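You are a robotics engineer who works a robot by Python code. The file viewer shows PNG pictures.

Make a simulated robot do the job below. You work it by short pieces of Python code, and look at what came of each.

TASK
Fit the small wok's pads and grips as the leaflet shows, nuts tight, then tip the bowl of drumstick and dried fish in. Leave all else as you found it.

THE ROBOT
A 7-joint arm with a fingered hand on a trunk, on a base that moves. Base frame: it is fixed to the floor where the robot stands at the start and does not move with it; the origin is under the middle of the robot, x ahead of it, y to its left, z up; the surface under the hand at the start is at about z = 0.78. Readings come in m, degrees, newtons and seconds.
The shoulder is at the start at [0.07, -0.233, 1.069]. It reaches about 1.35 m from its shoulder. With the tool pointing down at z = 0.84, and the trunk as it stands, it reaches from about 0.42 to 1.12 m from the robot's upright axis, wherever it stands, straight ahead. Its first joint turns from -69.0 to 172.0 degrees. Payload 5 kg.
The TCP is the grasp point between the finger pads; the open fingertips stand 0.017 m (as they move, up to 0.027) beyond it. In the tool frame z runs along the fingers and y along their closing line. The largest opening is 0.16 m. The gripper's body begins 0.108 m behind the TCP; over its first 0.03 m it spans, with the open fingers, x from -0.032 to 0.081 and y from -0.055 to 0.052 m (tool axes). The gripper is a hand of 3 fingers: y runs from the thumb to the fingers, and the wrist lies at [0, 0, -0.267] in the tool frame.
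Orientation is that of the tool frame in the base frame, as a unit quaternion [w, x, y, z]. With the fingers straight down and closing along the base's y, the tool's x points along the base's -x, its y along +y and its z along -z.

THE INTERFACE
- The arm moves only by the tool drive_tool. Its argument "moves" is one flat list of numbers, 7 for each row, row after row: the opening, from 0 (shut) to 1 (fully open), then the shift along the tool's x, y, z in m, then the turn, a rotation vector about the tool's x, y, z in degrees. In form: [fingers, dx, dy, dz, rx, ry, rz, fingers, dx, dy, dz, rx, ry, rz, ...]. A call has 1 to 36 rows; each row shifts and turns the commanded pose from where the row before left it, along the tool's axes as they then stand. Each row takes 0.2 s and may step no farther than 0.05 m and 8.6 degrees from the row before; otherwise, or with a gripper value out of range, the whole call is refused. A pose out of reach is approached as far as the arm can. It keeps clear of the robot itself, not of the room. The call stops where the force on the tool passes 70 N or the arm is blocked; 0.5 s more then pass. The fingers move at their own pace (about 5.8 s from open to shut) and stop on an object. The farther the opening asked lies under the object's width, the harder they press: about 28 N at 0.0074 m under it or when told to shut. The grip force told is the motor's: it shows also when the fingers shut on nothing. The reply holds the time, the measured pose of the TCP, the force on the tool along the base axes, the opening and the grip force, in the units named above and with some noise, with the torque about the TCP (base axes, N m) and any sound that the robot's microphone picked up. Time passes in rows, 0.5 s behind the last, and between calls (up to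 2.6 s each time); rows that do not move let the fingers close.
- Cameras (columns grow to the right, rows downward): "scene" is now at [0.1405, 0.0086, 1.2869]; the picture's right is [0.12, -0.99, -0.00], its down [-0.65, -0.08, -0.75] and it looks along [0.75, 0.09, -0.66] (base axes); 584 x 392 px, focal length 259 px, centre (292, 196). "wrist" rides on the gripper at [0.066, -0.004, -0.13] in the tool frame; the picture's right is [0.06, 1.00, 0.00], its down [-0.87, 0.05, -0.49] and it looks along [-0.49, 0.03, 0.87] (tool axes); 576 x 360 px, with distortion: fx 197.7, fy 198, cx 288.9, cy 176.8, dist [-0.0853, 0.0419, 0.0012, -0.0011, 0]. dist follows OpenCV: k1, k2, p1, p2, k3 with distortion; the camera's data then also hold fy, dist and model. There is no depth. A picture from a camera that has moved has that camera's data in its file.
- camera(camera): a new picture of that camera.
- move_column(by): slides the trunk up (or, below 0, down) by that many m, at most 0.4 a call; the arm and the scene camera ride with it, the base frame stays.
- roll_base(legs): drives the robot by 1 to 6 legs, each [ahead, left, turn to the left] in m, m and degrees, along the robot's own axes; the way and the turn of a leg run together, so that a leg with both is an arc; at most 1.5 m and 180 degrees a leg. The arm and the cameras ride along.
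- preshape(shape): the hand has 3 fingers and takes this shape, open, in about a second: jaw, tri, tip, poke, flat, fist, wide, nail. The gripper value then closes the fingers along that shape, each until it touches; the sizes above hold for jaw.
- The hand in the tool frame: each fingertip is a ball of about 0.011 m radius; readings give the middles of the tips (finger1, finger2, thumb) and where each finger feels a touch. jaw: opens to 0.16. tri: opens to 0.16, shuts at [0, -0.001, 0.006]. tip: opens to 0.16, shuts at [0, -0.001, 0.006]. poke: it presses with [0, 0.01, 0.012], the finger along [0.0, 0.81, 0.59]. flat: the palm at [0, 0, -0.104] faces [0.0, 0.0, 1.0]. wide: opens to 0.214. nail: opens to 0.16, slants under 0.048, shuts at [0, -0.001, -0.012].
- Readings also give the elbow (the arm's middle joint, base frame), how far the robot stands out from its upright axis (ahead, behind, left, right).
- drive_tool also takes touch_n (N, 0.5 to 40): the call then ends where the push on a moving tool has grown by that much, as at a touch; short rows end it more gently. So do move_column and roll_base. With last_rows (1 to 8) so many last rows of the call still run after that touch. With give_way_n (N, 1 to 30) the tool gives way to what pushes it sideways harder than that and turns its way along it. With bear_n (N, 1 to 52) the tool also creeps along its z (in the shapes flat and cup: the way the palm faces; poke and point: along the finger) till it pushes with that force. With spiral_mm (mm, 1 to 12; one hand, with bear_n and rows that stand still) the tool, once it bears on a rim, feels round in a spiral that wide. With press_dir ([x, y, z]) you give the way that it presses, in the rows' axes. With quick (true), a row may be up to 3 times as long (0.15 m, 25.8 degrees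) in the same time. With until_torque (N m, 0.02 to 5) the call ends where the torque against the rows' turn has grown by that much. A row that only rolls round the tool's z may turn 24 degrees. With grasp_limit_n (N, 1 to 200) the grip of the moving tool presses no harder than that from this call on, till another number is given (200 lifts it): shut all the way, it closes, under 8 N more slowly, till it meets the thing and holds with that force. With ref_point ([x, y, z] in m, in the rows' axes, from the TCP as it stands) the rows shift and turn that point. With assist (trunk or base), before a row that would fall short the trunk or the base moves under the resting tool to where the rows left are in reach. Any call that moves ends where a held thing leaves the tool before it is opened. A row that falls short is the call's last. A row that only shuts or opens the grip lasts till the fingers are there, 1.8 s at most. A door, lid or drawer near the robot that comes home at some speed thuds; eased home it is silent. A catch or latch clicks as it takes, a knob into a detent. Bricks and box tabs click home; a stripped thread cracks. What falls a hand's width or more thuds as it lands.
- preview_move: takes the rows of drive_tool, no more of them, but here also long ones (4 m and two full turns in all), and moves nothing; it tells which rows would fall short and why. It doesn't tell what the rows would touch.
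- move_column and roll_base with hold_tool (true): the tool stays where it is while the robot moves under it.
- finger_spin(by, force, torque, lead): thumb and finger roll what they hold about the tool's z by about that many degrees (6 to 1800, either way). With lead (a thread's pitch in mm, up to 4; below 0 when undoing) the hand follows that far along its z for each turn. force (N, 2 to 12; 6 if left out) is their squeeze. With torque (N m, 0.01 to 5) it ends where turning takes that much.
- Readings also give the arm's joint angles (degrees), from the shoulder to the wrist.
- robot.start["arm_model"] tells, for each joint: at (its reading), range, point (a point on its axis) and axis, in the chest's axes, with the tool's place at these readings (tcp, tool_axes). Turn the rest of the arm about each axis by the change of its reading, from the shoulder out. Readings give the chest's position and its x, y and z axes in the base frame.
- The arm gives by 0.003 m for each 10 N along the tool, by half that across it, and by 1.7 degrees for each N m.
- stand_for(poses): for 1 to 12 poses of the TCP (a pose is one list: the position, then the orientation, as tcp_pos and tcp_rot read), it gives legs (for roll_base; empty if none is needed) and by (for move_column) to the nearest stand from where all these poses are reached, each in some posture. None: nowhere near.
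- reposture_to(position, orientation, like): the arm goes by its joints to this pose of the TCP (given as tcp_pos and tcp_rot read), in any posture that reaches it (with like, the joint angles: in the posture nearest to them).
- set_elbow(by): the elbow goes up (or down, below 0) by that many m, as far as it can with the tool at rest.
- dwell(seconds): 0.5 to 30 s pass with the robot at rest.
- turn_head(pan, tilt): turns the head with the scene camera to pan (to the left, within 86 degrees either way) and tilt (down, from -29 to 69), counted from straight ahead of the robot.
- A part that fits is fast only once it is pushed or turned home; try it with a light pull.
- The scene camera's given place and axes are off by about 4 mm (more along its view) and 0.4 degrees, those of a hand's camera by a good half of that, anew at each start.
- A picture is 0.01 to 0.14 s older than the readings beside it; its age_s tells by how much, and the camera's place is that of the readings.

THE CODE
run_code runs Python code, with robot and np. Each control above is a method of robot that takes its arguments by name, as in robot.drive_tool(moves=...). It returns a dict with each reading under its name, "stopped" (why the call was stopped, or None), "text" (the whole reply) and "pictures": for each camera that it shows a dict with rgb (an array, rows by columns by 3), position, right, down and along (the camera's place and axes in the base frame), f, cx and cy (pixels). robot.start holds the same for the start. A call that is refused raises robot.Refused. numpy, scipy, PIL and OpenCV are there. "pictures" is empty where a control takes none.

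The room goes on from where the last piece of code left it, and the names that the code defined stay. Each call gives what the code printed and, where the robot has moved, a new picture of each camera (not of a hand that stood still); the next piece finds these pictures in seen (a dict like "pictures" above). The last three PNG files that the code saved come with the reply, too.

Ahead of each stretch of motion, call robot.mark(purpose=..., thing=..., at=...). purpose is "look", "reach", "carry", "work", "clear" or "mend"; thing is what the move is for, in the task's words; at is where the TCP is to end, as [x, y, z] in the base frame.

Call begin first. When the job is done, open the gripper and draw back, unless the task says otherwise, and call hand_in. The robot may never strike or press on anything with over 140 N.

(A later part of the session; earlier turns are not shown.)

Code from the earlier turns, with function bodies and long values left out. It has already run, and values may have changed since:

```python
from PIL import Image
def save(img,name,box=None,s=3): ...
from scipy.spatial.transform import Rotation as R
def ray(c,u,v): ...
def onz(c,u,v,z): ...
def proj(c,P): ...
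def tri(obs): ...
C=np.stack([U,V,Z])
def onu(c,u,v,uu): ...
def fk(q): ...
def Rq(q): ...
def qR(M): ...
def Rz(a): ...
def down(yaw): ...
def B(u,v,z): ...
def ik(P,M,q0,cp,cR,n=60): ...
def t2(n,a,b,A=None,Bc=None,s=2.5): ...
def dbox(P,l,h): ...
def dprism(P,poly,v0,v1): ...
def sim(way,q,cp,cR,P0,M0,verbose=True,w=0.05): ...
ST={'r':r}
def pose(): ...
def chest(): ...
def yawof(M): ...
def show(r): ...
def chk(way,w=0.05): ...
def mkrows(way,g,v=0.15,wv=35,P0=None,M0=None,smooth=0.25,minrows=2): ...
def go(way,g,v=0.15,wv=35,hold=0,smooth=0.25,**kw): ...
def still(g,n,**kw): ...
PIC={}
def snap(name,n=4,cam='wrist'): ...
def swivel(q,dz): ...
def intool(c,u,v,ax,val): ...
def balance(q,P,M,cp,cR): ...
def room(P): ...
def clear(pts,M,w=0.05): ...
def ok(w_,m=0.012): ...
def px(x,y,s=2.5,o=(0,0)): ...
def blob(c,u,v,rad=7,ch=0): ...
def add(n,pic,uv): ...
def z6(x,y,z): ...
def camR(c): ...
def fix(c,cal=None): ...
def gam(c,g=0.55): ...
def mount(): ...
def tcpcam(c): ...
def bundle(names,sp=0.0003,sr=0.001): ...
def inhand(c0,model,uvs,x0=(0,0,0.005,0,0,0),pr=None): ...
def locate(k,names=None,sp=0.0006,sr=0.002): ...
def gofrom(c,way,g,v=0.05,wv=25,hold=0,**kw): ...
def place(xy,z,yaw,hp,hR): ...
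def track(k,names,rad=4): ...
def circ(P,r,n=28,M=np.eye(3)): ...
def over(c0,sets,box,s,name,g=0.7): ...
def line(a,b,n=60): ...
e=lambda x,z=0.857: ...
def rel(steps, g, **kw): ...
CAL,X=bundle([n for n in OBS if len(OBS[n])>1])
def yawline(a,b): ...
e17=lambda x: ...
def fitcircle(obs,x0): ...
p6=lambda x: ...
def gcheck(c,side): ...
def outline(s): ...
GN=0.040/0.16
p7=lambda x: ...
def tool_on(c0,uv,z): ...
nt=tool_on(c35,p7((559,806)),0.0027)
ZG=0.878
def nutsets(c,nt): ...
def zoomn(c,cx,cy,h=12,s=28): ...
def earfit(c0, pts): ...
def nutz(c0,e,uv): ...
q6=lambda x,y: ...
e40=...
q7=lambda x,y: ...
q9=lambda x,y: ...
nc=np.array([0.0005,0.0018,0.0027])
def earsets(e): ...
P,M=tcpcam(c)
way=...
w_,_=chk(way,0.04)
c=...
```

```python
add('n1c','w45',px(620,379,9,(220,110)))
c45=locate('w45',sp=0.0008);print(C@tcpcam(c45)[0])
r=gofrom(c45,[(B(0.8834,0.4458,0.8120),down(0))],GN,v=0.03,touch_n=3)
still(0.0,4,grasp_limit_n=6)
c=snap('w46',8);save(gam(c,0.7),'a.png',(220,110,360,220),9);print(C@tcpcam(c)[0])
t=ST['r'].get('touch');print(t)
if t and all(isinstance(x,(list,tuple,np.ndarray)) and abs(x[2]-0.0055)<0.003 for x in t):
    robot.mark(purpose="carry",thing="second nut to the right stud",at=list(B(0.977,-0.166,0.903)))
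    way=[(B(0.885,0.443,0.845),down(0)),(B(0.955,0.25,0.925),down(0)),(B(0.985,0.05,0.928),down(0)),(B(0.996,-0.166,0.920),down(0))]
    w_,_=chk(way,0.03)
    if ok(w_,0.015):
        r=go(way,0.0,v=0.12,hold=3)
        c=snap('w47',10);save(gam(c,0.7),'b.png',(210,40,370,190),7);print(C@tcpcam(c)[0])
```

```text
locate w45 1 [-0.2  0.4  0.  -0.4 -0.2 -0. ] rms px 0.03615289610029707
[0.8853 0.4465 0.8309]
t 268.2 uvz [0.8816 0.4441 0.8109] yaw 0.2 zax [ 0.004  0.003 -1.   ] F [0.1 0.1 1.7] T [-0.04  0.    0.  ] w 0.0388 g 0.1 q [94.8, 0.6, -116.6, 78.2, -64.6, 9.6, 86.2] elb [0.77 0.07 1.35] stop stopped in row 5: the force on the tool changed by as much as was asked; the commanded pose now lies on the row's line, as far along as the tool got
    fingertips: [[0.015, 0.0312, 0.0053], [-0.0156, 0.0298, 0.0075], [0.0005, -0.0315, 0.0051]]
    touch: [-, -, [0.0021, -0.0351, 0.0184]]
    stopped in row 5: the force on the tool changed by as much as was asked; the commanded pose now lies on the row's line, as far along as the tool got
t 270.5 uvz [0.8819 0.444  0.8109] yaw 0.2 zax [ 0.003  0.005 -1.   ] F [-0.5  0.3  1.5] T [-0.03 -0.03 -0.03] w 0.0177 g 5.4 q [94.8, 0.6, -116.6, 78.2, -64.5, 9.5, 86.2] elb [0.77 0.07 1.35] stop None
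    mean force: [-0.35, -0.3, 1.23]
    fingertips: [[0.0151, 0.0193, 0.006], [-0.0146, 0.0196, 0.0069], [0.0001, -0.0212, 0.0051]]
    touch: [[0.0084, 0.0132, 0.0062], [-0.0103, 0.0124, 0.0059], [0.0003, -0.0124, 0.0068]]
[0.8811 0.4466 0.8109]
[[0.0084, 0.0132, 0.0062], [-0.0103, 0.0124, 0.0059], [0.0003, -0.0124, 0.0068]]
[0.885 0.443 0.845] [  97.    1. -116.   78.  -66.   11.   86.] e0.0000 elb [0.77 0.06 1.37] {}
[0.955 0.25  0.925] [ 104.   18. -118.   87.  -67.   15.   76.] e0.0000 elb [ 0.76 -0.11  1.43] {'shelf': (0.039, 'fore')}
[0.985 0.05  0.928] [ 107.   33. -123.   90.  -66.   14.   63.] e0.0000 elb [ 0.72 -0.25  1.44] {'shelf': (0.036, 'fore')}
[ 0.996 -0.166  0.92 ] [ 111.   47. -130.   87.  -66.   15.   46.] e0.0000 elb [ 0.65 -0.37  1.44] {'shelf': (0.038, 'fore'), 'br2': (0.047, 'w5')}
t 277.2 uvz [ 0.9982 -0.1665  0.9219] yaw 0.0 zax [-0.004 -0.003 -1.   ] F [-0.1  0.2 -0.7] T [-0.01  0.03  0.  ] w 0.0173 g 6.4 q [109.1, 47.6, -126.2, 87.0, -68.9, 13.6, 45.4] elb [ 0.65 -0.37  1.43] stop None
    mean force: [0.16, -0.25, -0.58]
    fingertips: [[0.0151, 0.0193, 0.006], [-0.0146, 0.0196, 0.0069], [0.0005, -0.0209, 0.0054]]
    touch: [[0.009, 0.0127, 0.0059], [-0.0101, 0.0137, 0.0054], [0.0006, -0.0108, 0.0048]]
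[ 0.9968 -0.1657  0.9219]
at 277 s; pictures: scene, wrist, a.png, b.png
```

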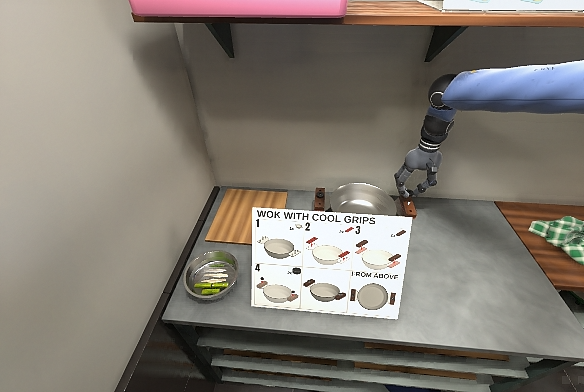

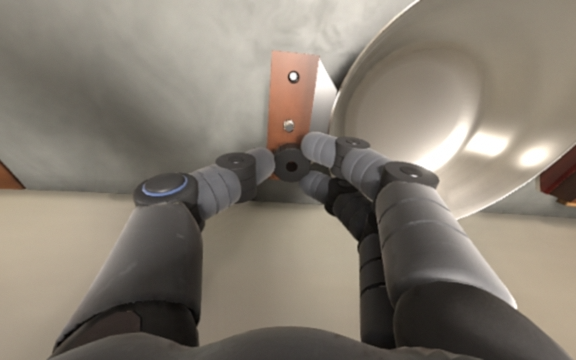

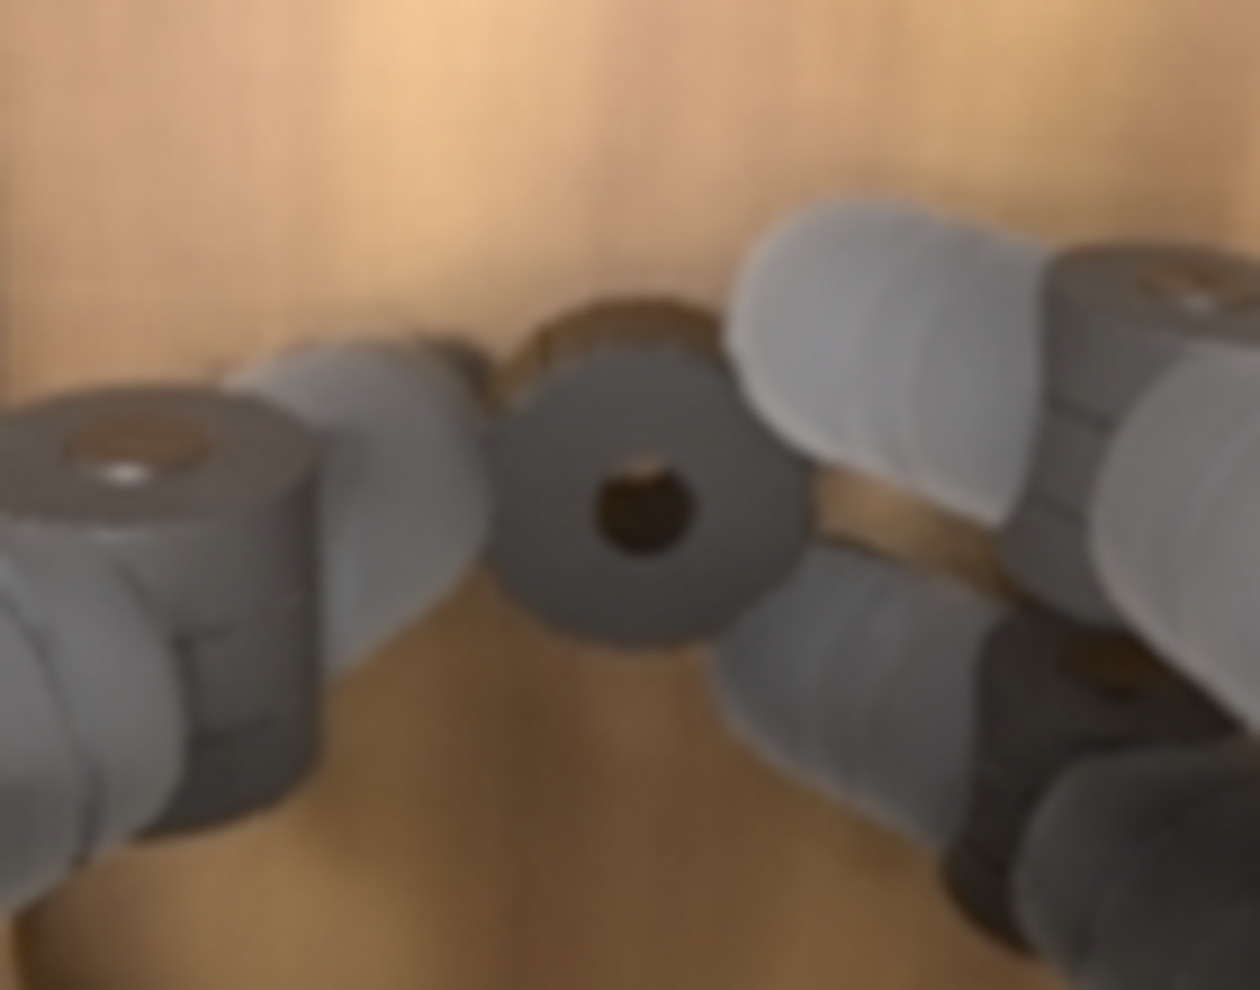

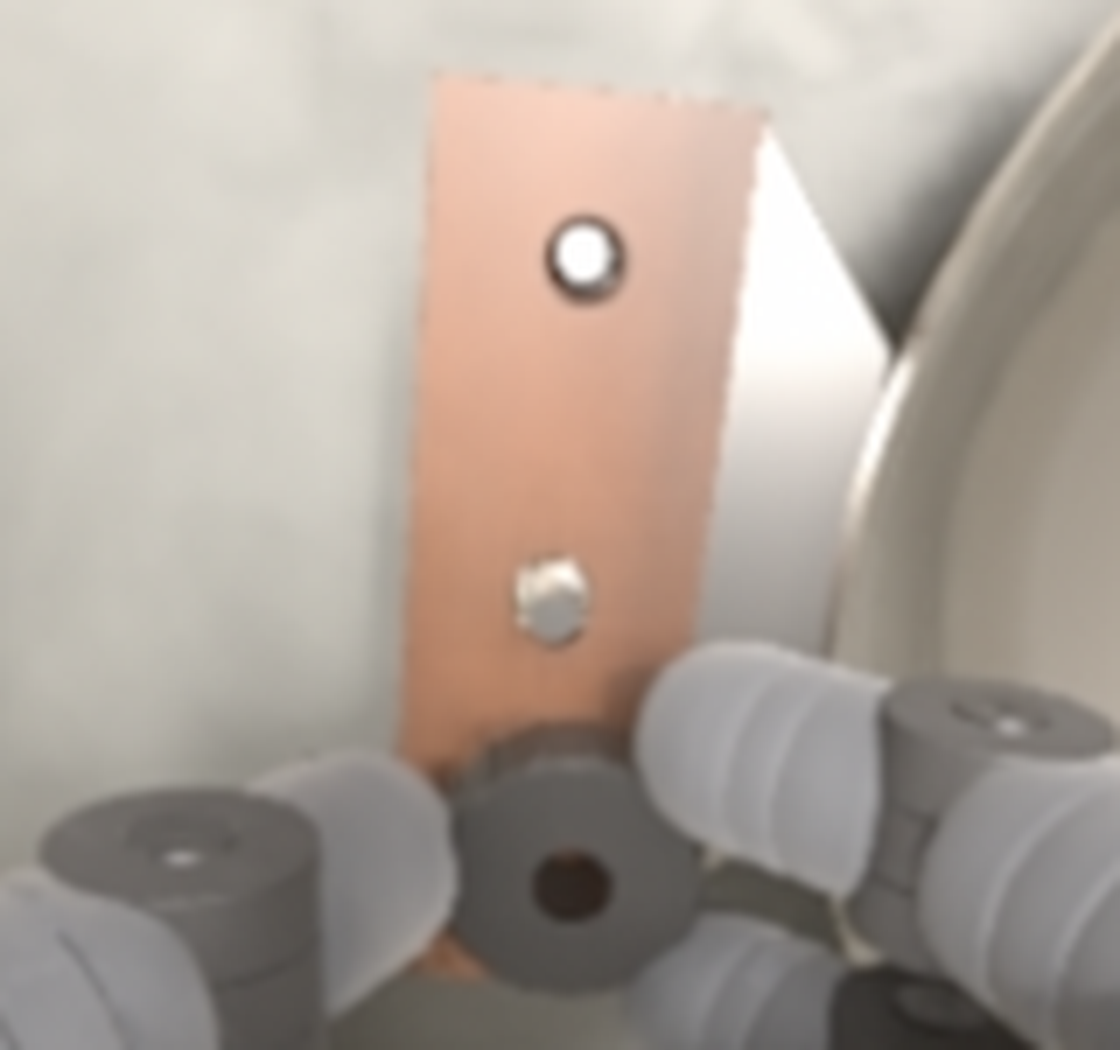

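```python
p7=lambda x:px(*x,7,(210,40))
f=fix(PIC['w47'])
X['Rs_']=onz(f,*p7((552,620)),0.8904);X['Rp_']=onz(f,*p7((583,253)),0.8722);print(C@X['Rs_'],C@X['Rp_'])
nt=tool_on(PIC['w47'],p7((572,886)),0.0026);nb=nt+[0,0,0.0168];print(nt)
tg=place(X['Rs_'],0.8904+0.0035,0,nb,np.eye(3));print(C@tg[0])
gofrom(PIC['w47'],[(tg[0]+[0,0,0.003],tg[1]),tg],0.0,v=0.03,hold=2)
c=snap('w48',10);P,M=tcpcam(c);print(C@P,C@(P+M@nb-X['Rs_'])*1000)
over(c,[circ(X['Rp_'],0.003)]+nutsets(c,nt)[:1],(245,65,345,190),9,'a.png',0.8)
```

```text
[ 0.9774 -0.1658  0.8904] [ 0.939  -0.1647  0.8722]
[-0.0004  0.0033  0.0026]
[ 0.977  -0.1691  0.9133]
t 278.8 uvz [ 0.9771 -0.1691  0.9125] yaw 0.2 zax [-0.002 -0.    -1.   ] F [-0.2  0.2 -0.2] T [-0.04  0.04 -0.02] w 0.0173 g 5.6 q [109.0, 49.7, -125.9, 90.5, -68.7, 11.5, 46.6] elb [ 0.64 -0.39  1.42] stop None
    mean force: [-0.05, 0.47, -0.32]
    fingertips: [[0.0151, 0.0193, 0.006], [-0.0146, 0.0196, 0.0069], [0.0005, -0.0209, 0.0054]]
    touch: [[0.0091, 0.0128, 0.0061], [-0.01, 0.0142, 0.006], [0.001, -0.0105, 0.0053]]
[ 0.9756 -0.1668  0.9142] [-1.3769  2.3149  4.4433]
at 279 s; pictures: scene, wrist, a.png
```

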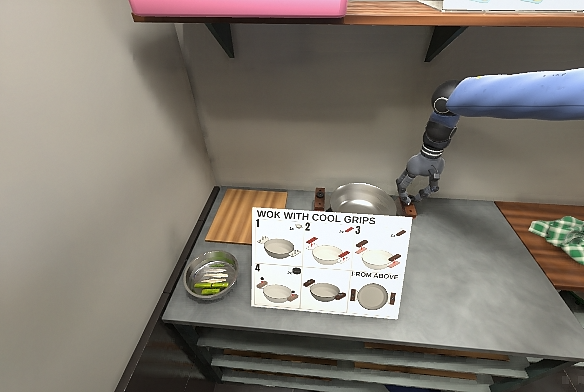

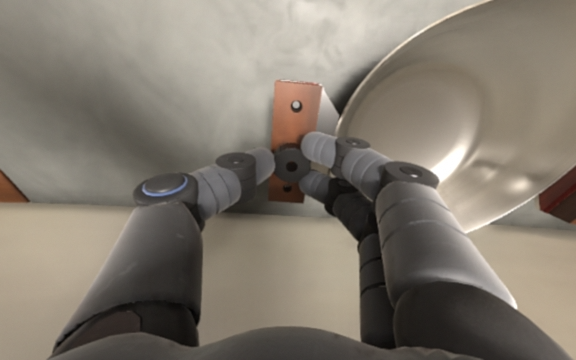

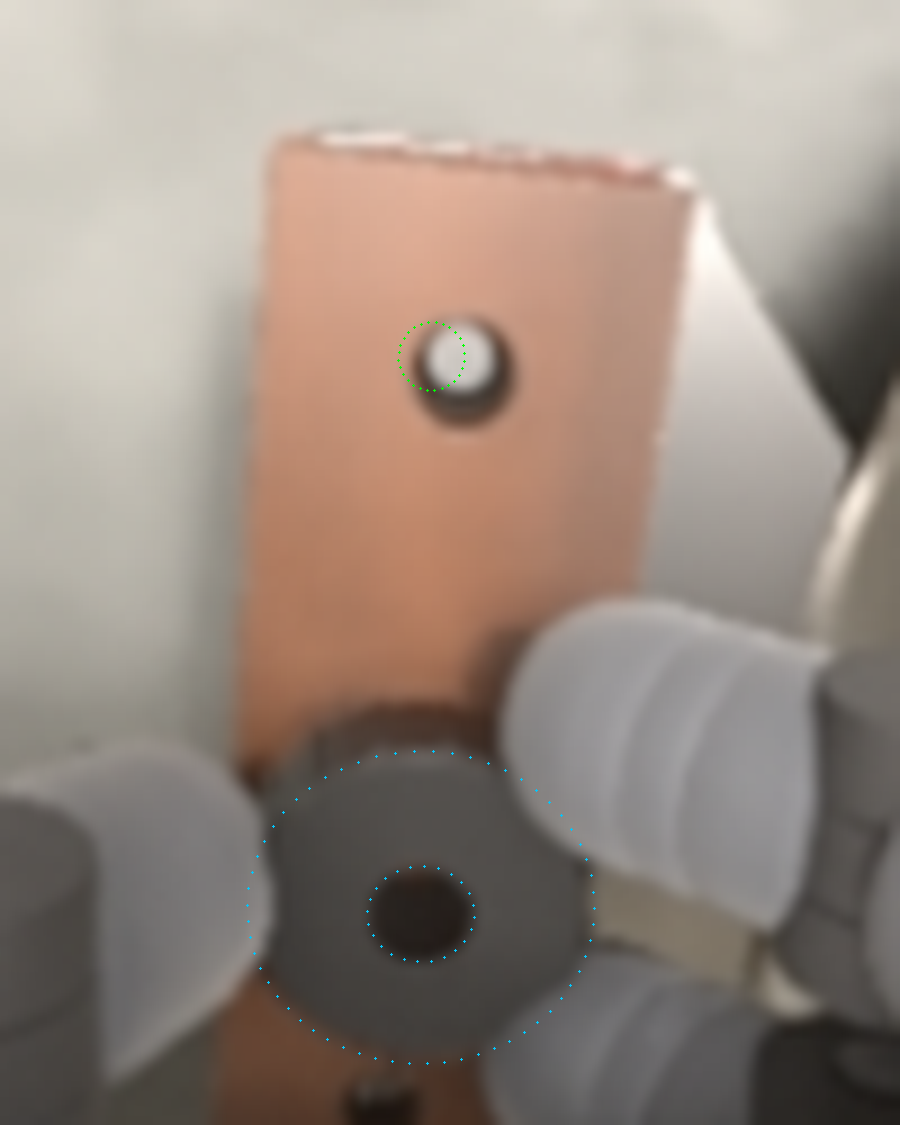

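```python
add('Rp_','w48',px(459,358,9,(245,65)))
c48=locate('w48',sp=0.001);P,M=tcpcam(c48);err=C@(P+M@nb-X['Rs_']);print(err*1000)
rel([(-err[0]*0.85,-err[1]*0.85,-0.0008),(0,0,-0.0015)]+[(0,0,-0.0012)]*10,0.0,touch_n=2)
c=snap('w49',15);P,M=tcpcam(c);print(C@P,C@(P+M@nb-X['Rs_'])*1000)
over(c,[circ(X['Rp_'],0.003)]+nutsets(c,nt)[:1],(245,65,345,190),9,'a.png',0.7)
```

```text
locate w48 1 [-2.3 -0.1 -0.   0.1 -0.6 -0.2] rms px 0.049551052371352204
[-1.3506 -0.1406  4.389 ]
t 281.4 uvz [ 0.9781 -0.1687  0.9008] yaw 0.2 zax [ 0.004  0.001 -1.   ] F [-0.8  0.6  0.3] T [ 0.03 -0.03  0.02] w 0.0174 g 6.0 q [108.0, 49.7, -125.7, 90.3, -67.9, 10.9, 46.6] elb [ 0.64 -0.39  1.42] stop stopped in row 11: the force on the tool changed by as much as was asked; the commanded pose now lies on the row's line, as far along as the tool got
    fingertips: [[0.0151, 0.0193, 0.006], [-0.0146, 0.0196, 0.0069], [-0.0004, -0.021, 0.0055]]
    touch: [[0.0085, 0.0133, 0.0065], [-0.0096, 0.0124, 0.0073], [0.001, -0.0109, 0.0056]]
    stopped in row 11: the force on the tool changed by as much as was asked; the commanded pose now lies on the row's line, as far along as the tool got
[ 0.9769 -0.1691  0.9023] [-0.0905  0.0256 -7.5203]
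at 281 s; pictures: scene, wrist, a.png
```

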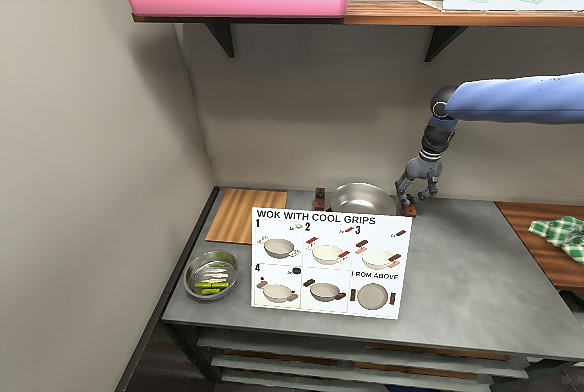

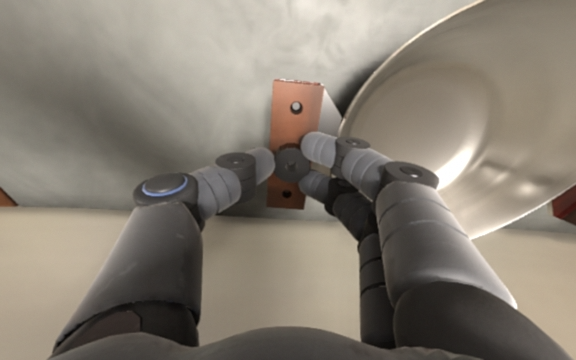

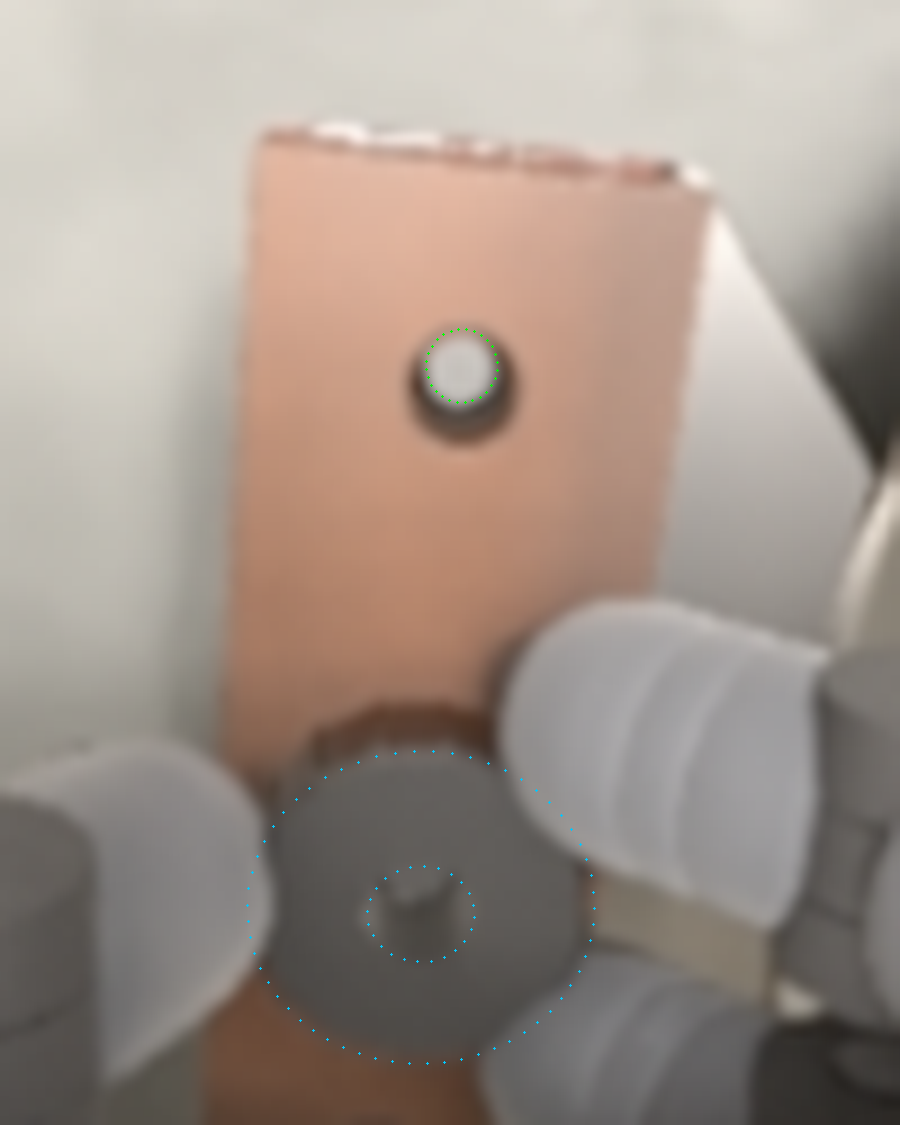

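```python
robot.mark(purpose="work",thing="second nut, screw it down",at=list(B(0.977,-0.168,0.8975)))
r=show(robot.finger_spin(by=810,force=6,lead=1.1,torque=0.15))
c=snap('w50',30);P,M=tcpcam(c);print(C@P)
over(c,[circ(X['Rp_'],0.003)]+nutsets(c,nt)[:1],(205,55,385,225),6,'a.png',0.7)
```

```text
t 339.2 uvz [ 0.9816 -0.1675  0.8987] yaw -125.5 zax [-0.006  0.013 -1.   ] F [ 0.3 -0.1 -0.1] T [-0.01 -0.    0.02] w 0.0244 g 0.0 q [88.0, 53.3, -93.9, 85.9, -84.2, -0.4, 165.6] elb [ 0.63 -0.41  1.31] stop None
    mean force: [-0.51, -0.69, 0.03]
    fingertips: [[0.0152, 0.0231, 0.0057], [-0.0148, 0.0232, 0.0073], [-0.0003, -0.025, 0.0049]]
    touch: [-, -, [0.0011, -0.0137, 0.0052]]
    fingers rolled: 506.0
    strokes: 12
[ 0.9818 -0.1659  0.8995]
at 339 s; pictures: scene, wrist, a.png
```

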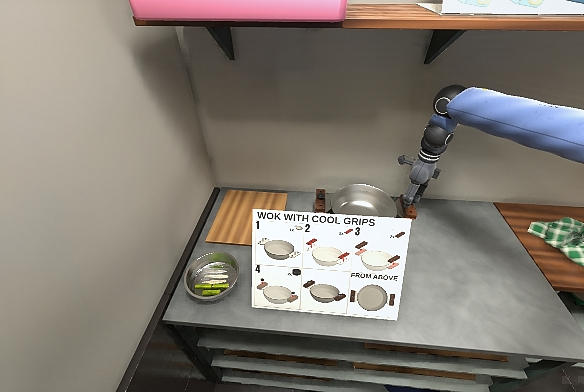

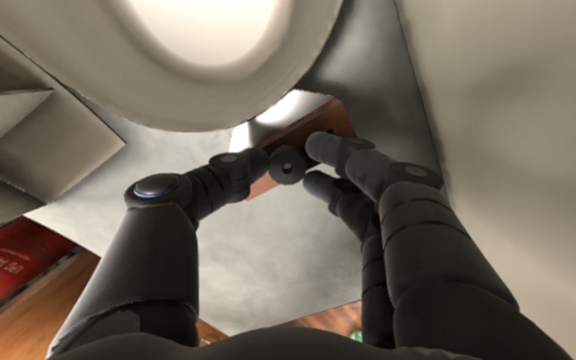

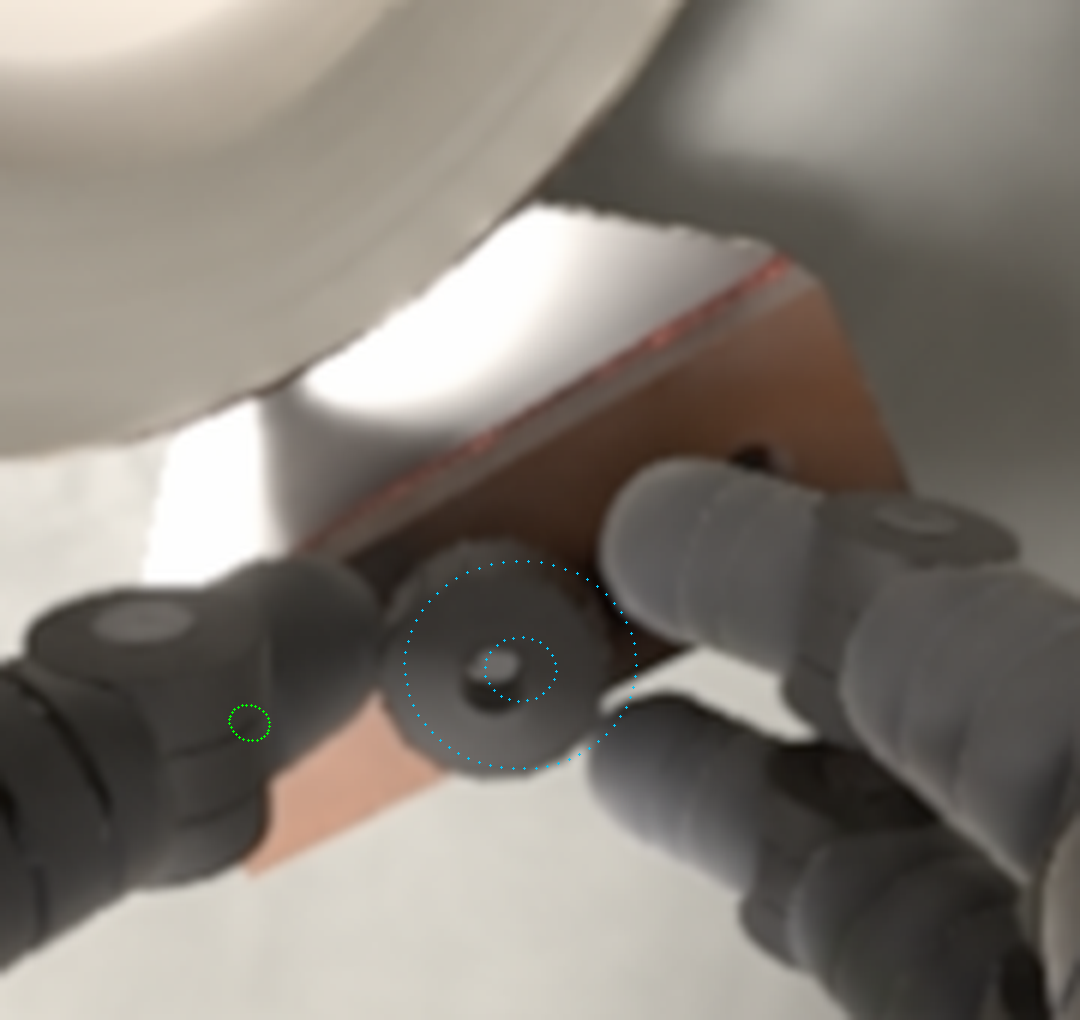

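```python
e50=earfit(PIC['w50'],[((0.055,0.018,ZG),q6(823,284)),((-0.055,-0.018,ZG),q6(250,878))])
z50=nutz(PIC['w50'],e50,q6(494,680))
P,M=tcpcam(PIC['w50']);print(M.T@(B(e50[0],e50[1],z50)-P),C@M[:,2])
Image.fromarray(np.hstack([zoomn(PIC['w49'],*q9(421,914)),zoomn(PIC['w50'],*q6(494,680))])).save('a.png')
_=chk([(B(0.981,-0.166,0.899),down(a)) for a in (-60,30,100,170,100,30,-60,-120)],0.035)
```

```text
ear [ 0.9813 -0.1677 -1.5898] [-0.3  0.3  0.4 -0.5]
nut top z [0.8974] [0.7 0. ]
[-0.0017  0.0007  0.0021] [-0.0066  0.012  -0.9999]
[ 0.981 -0.166  0.899] [ 91.  53. -99.  86. -82.   1. 101.] e0.0001 elb [ 0.64 -0.41  1.32] {}
[ 0.981 -0.166  0.899] [  96.   52. -107.   87.  -78.    4.   12.] e0.0000 elb [ 0.64 -0.41  1.35] {}
[ 0.981 -0.166  0.899] [ 100.   51. -115.   88.  -74.    7.  -56.] e0.0000 elb [ 0.64 -0.4   1.37] {}
[ 0.981 -0.166  0.899] [ 105.   49. -123.   88.  -69.   10. -124.] e0.0000 elb [ 0.65 -0.39  1.4 ] {}
[ 0.981 -0.166  0.899] [ 100.   51. -114.   88.  -74.    7.  -56.] e0.0000 elb [ 0.64 -0.4   1.37] {}
[ 0.981 -0.166  0.899] [  96.   52. -107.   87.  -78.    4.   12.] e0.0000 elb [ 0.64 -0.41  1.35] {}
[ 0.981 -0.166  0.899] [ 91.  53. -99.  86. -82.   1. 101.] e0.0000 elb [ 0.64 -0.41  1.32] {}
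[ 0.981 -0.166  0.899] [ 88.  53. -95.  86. -84.  -1. 160.] e0.0000 elb [ 0.64 -0.41  1.3 ] {}
at 339 s; pictures: a.png
```

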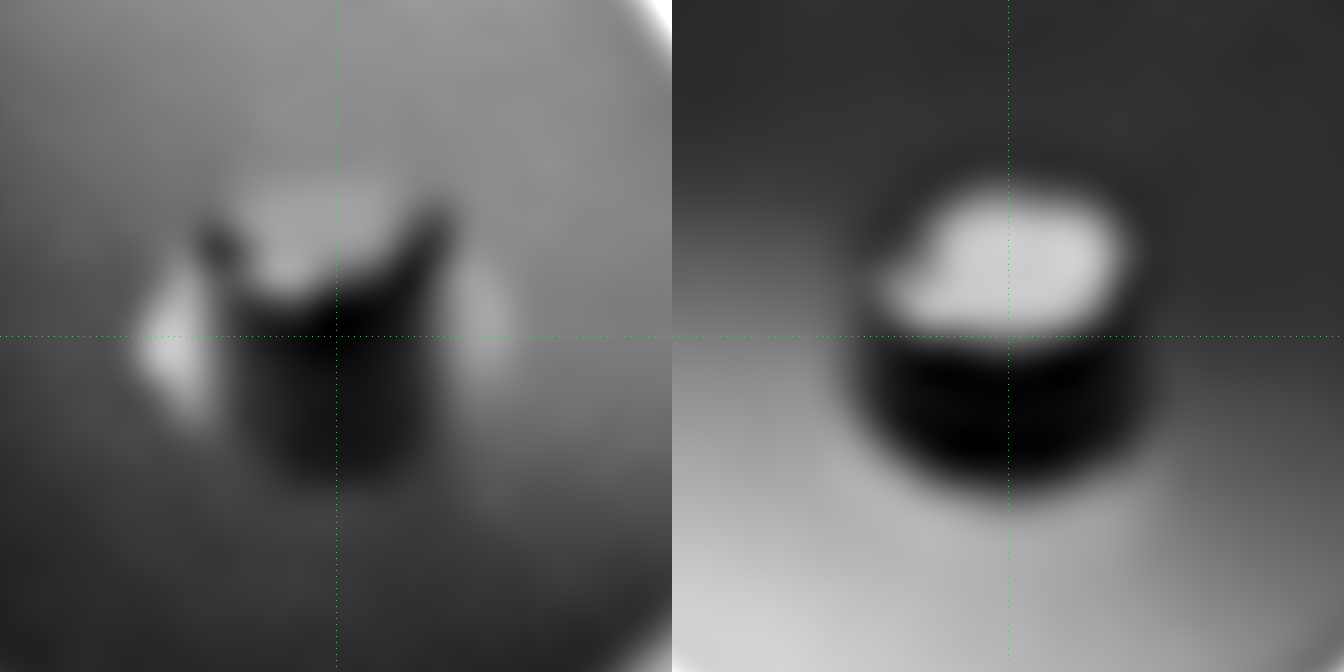

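```python
nc=np.array([0,0.0016,0.0025]);GS=0.036/0.16
def roll(g,deg,step=15,dz=0,pre=(),hold=0,**kw):
    n=int(np.ceil(abs(deg)/step));w=np.ones(n+1);w[0]=w[-1]=0.5;w/=w.sum()
    rows=[list(x) for x in pre]+[[g,0,0,dz*k,0,0,deg*k] for k in w]+[[g,0,0,0,0,0,0]]*hold
    return show(robot.drive_tool(moves=[float(x) for rw in rows for x in rw],ref_point=[float(x) for x in nc],**kw))
def centre_row(c,e,z,g,k=0.85):
    P,M=tcpcam(c);M2=down(yawof(M));d=M.T@(B(e[0],e[1],z-nc[2])-(P+M@nc))
    return [g]+list(k*d)+list(k*np.degrees(R.from_matrix(M.T@M2).as_rotvec()))
pre=[[GS,0,0,0,0,0,0],centre_row(PIC['w50'],e50,0.900,GS)];print(pre)
try:
    roll(GS,-285,16,pre=pre,hold=1)
except robot.Refused as ex:
    print('refused',ex)
c=snap('w51',10);print(C@tcpcam(c)[0])
over(c,earsets(e50)+nutsets(c,nc)[:1],(205,55,385,225),6,'a.png',0.7)
```

```text
[[0.22499999999999998, 0, 0, 0, 0, 0, 0], [0.22499999999999998, np.float64(-0.0014684405268983317), np.float64(-0.0007773088542087265), np.float64(-0.0004326378750872781), np.float64(-0.6017236462678239), np.float64(-0.2872113763202364), np.float64(-0.0017743281651966087)]]
t 344.1 uvz [ 0.9828 -0.169   0.8975] yaw 159.7 zax [-0.002  0.002 -1.   ] F [-0.4  0.2  0.7] T [ 0.   -0.06  0.02] w 0.035 g 0.2 q [107.5, 49.1, -126.4, 89.1, -67.1, 11.4, -113.3] elb [ 0.64 -0.39  1.42] stop None
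    fingertips: [[0.0155, 0.0279, 0.0067], [-0.0157, 0.0287, 0.0064], [0.0005, -0.0303, 0.0046]]
[ 0.9825 -0.168   0.8992]
at 344 s; pictures: scene, wrist, a.png
```

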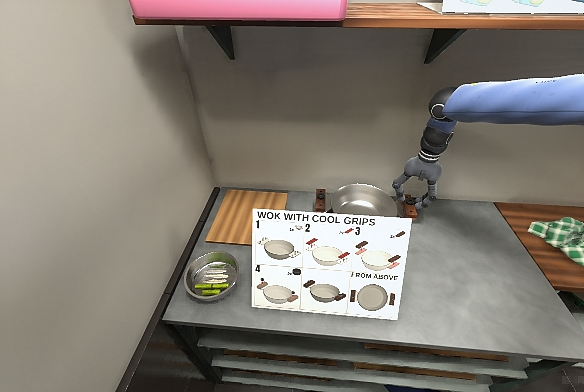

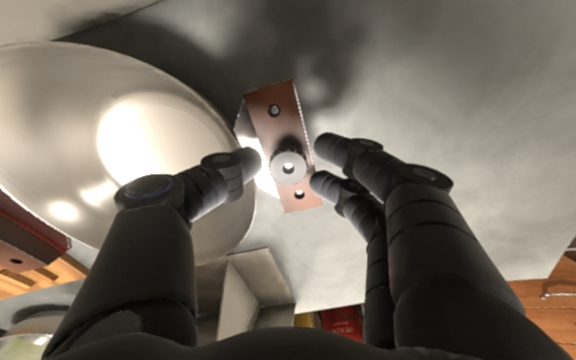

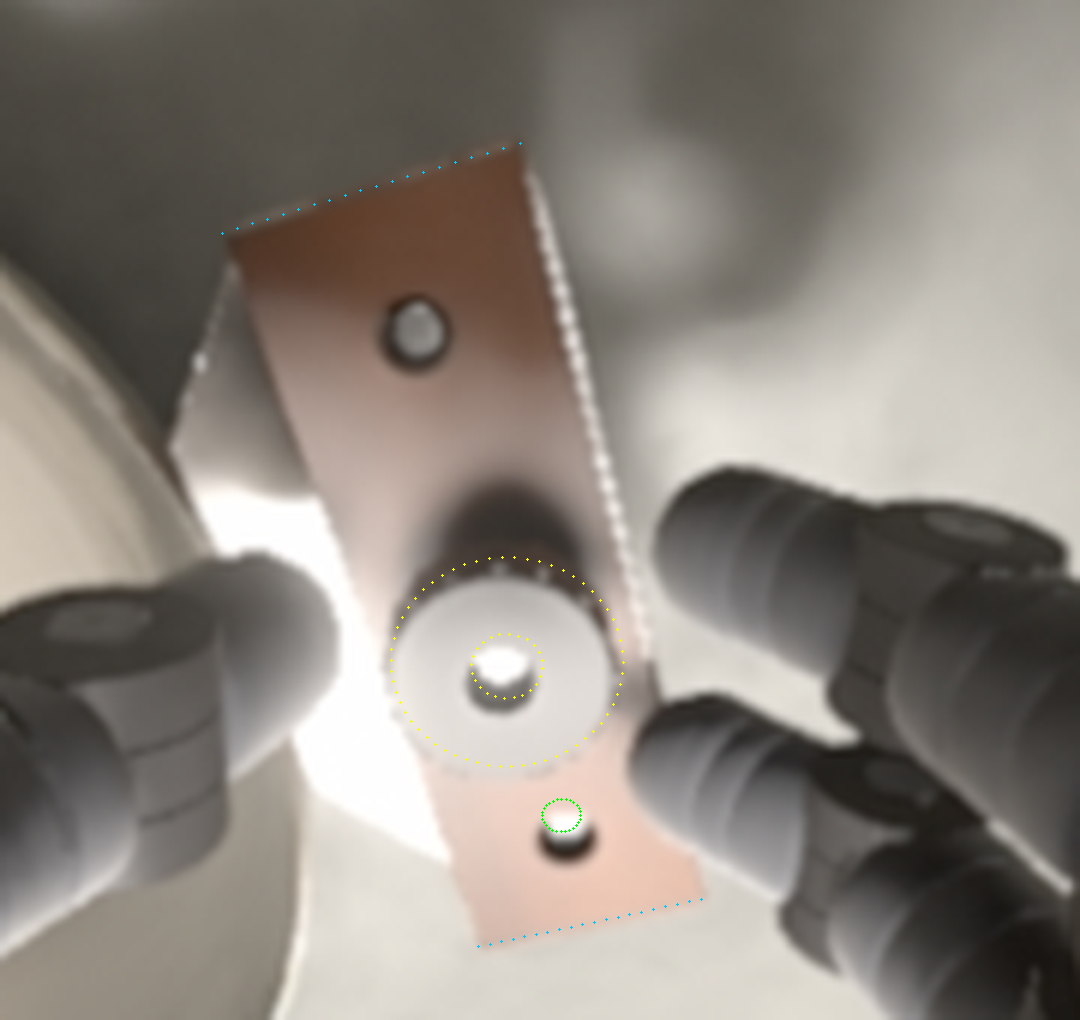

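```python
e51=earfit(PIC['w51'],[((0.038,0,0.8722),q6(419,329)),((0.038,0,ZG),q6(417,335)),((-0.038,0,ZG),q6(566,836)),((-0.055,0.018,ZG),q6(484,948)),((-0.055,-0.018,ZG),q6(707,899))])
nutz(PIC['w51'],e51,q6(502,678))
rw=centre_row(PIC['w51'],e51,0.9003,0.0,0.7);print(rw)
show(robot.drive_tool(moves=[float(x) for x in rw]+[0,0,0,0,0,0,0]*3,grasp_limit_n=8))
r=roll(0.0,270,12,dz=0.0007,until_torque=0.15)
c=snap('w52',10);print(C@tcpcam(c)[0])
over(c,earsets(e51)+nutsets(c,nc)[:1],(205,55,385,225),5,'a.png',0.6)
if not r['stopped']:
    roll(GS,-270,18,pre=[[GS,0,0,0,0,0,0]],hold=1)
    c=snap('w53',20);print(C@tcpcam(c)[0])
    over(c,earsets(e51)+nutsets(c,nc)[:1],(205,55,385,225),6,'b.png',0.7)
```

```text
ear [ 0.9809 -0.1682 -1.3486] [ 0.  -0.4 -0.2  0.1  0.3  0.3 -0.  -0.1 -0.1  0.1]
nut top z [0.8971] [-0.5 -0. ]
[0.0, np.float64(-0.0009739817488389556), np.float64(-0.0005700142543691158), np.float64(-0.0007943112873281376), np.float64(-0.055320684287149605), np.float64(0.14298472492567077), np.float64(9.861138270898375e-05)]
t 345.4 uvz [ 0.9817 -0.1675  0.8993] yaw 159.5 zax [-0.     0.002 -1.   ] F [-2.   0.9  0.4] T [-0.04  0.    0.03] w 0.0166 g 5.5 q [107.6, 49.1, -126.3, 89.3, -67.2, 11.4, -113.1] elb [ 0.64 -0.39  1.42] stop None
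    mean force: [0.31, -0.03, 0.54]
    fingertips: [[0.0153, 0.0162, 0.0055], [-0.0149, 0.0179, 0.007], [-0.0003, -0.0213, 0.0054]]
    touch: [[0.0085, 0.0111, 0.0059], [-0.0112, 0.0108, 0.0071], [0.0027, -0.013, 0.0051]]
t 351.2 uvz [ 0.9791 -0.1679  0.9007] yaw -110.6 zax [-0.     0.003 -1.   ] F [-0.9  0.4 -0.9] T [-0.04 -0.02  0.01] w 0.0158 g 7.3 q [101.4, 51.5, -115.5, 88.8, -73.5, 7.0, 154.9] elb [ 0.64 -0.4   1.38] stop None
    fingertips: [[0.0153, 0.0162, 0.0055], [-0.0149, 0.0179, 0.007], [-0.0003, -0.0213, 0.0054]]
    touch: [[0.0087, 0.0104, 0.0064], [-0.0096, 0.0109, 0.0075], [0.0018, -0.0121, 0.0052]]
[ 0.9791 -0.1667  0.8994]
t 356.7 uvz [ 0.9805 -0.1678  0.9   ] yaw 159.5 zax [ 0.002  0.    -1.   ] F [ 0.2 -0.4 -0.6] T [-0.03 -0.01  0.02] w 0.0367 g 0.1 q [107.5, 49.2, -126.1, 89.5, -67.3, 11.0, -112.9] elb [ 0.64 -0.39  1.42] stop None
    fingertips: [[0.0148, 0.029, 0.006], [-0.0152, 0.0286, 0.0056], [0.0004, -0.0301, 0.0051]]
[ 0.9811 -0.167   0.8996]
at 357 s; pictures: scene, wrist, a.png, b.png
```

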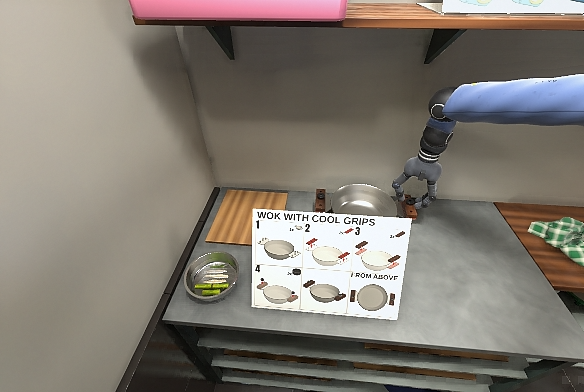

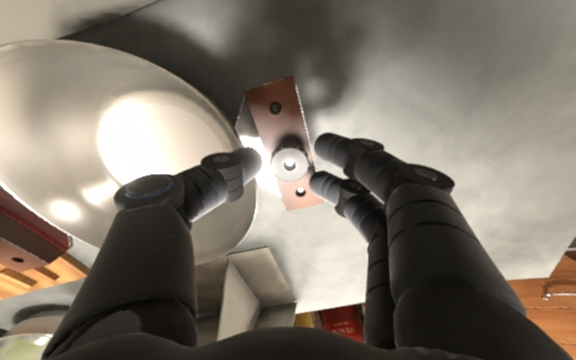

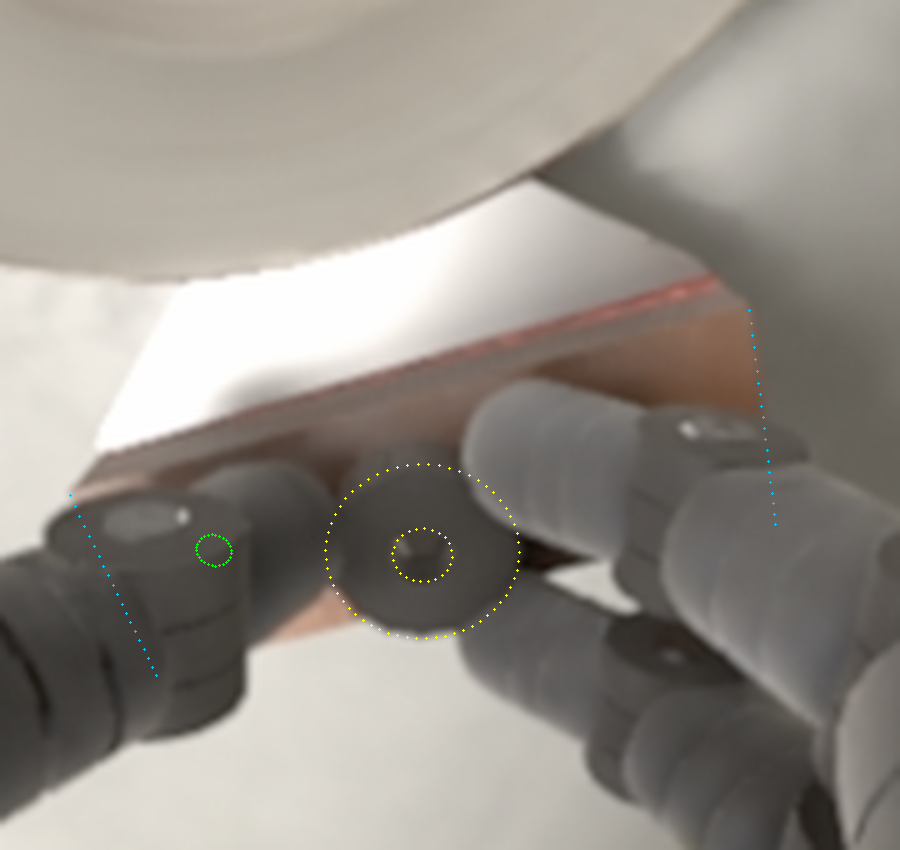

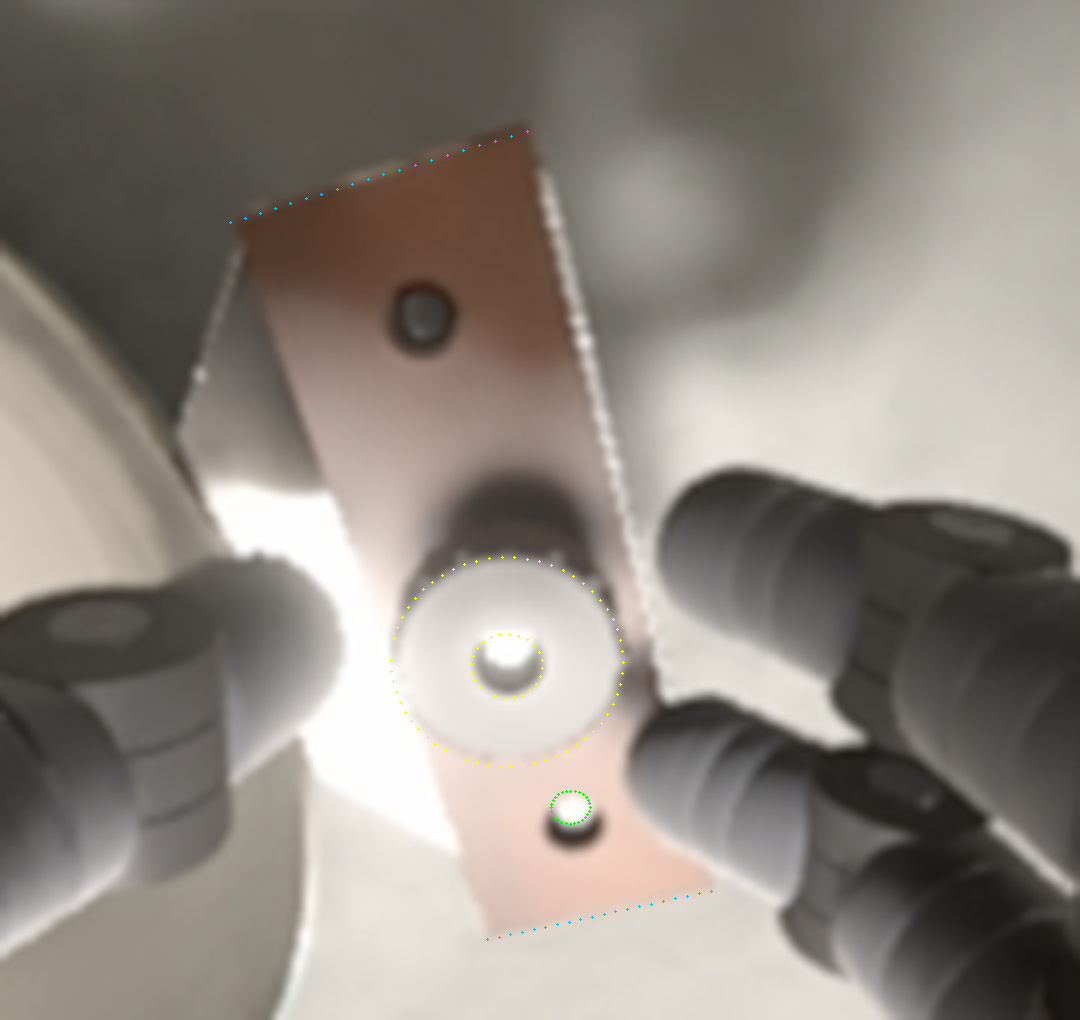

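```python
for i,(d0,d1) in enumerate([(0.0005,0.0008),(0,0.0004)]):
    show(robot.drive_tool(moves=[0,0,0,d0,0,0,0]+[0,0,0,0,0,0,0]*3,grasp_limit_n=10))
    r=roll(0.0,270,10,dz=d1,until_torque=0.13)
    c=snap('w54',20);print(C@tcpcam(c)[0])
    over(c,earsets(e51)+nutsets(c,nc)[:1],(205,55,385,225),6,'a.png',0.6)
    if r['stopped'] or i==1:break
    roll(GS,-270,18,pre=[[GS,0,0,0,0,0,0]],hold=1)
```

```text
t 359.0 uvz [ 0.982  -0.1675  0.8999] yaw 159.5 zax [ 0.004  0.    -1.   ] F [ 0.4 -0.   0.3] T [ 0.02 -0.05 -0.02] w 0.0174 g 7.9 q [107.4, 49.2, -126.1, 89.5, -67.2, 11.0, -112.9] elb [ 0.64 -0.38  1.41] stop None
    mean force: [0.8, -0.28, 0.18]
    fingertips: [[0.0142, 0.0184, 0.0056], [-0.0156, 0.0188, 0.0059], [0.0003, -0.0212, 0.0052]]
    touch: [[0.0101, 0.0121, 0.0061], [-0.0096, 0.012, 0.0052], [-0.0026, -0.0123, 0.005]]
t 365.2 uvz [ 0.9782 -0.167   0.8988] yaw -110.4 zax [ 0.001  0.004 -1.   ] F [-0.5  1.5 -0.4] T [0.01 0.   0.04] w 0.0173 g 9.6 q [101.4, 51.8, -115.4, 89.1, -73.4, 6.9, 154.8] elb [ 0.63 -0.4   1.38] stop None
    fingertips: [[0.0142, 0.0184, 0.0056], [-0.0153, 0.018, 0.0062], [0.0003, -0.0212, 0.0052]]
    touch: [[0.0097, 0.0127, 0.0063], [-0.009, 0.0123, 0.0064], [-0.001, -0.0108, 0.005]]
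[ 0.9782 -0.1669  0.8994]
t 370.1 uvz [ 0.9814 -0.1671  0.8996] yaw 159.2 zax [ 0.004 -0.002 -1.   ] F [-0.  -0.2 -0.6] T [-0.    0.01  0.01] w 0.0338 g 0.0 q [107.1, 49.3, -125.5, 89.6, -67.6, 10.6, -112.7] elb [ 0.64 -0.39  1.42] stop None
    fingertips: [[0.015, 0.0289, 0.0068], [-0.0148, 0.0277, 0.0071], [0.0, -0.0283, 0.0056]]
t 372.2 uvz [ 0.9815 -0.1664  0.8995] yaw 159.2 zax [ 0.004 -0.002 -1.   ] F [-0.3  3.   0.8] T [ 0.04 -0.01  0.03] w 0.0155 g 9.5 q [107.1, 49.3, -125.5, 89.6, -67.6, 10.7, -112.7] elb [ 0.64 -0.39  1.42] stop None
    mean force: [0.43, 0.83, 0.09]
    fingertips: [[0.0153, 0.0187, 0.0057], [-0.0155, 0.0185, 0.0058], [-0.0002, -0.0212, 0.0053]]
    touch: [[0.009, 0.0127, 0.006], [-0.0087, 0.0137, 0.0061], [0.0023, -0.0102, 0.0056]]
t 378.6 uvz [ 0.9793 -0.1681  0.8989] yaw -110.5 zax [ 0.004 -0.001 -1.   ] F [ 0.   1.2 -0.5] T [ 0.03 -0.01  0.01] w 0.0155 g 10.4 q [101.4, 51.5, -115.7, 88.8, -73.4, 6.9, 154.9] elb [ 0.64 -0.4   1.38] stop None
    fingertips: [[0.0156, 0.0188, 0.0068], [-0.0155, 0.0185, 0.0058], [-0.0004, -0.0205, 0.0049]]
    touch: [[0.0102, 0.0134, 0.0076], [-0.0089, 0.0132, 0.0065], [0.002, -0.0106, 0.0048]]
[ 0.9797 -0.168   0.8991]
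at 379 s; pictures: scene, wrist, a.png
```

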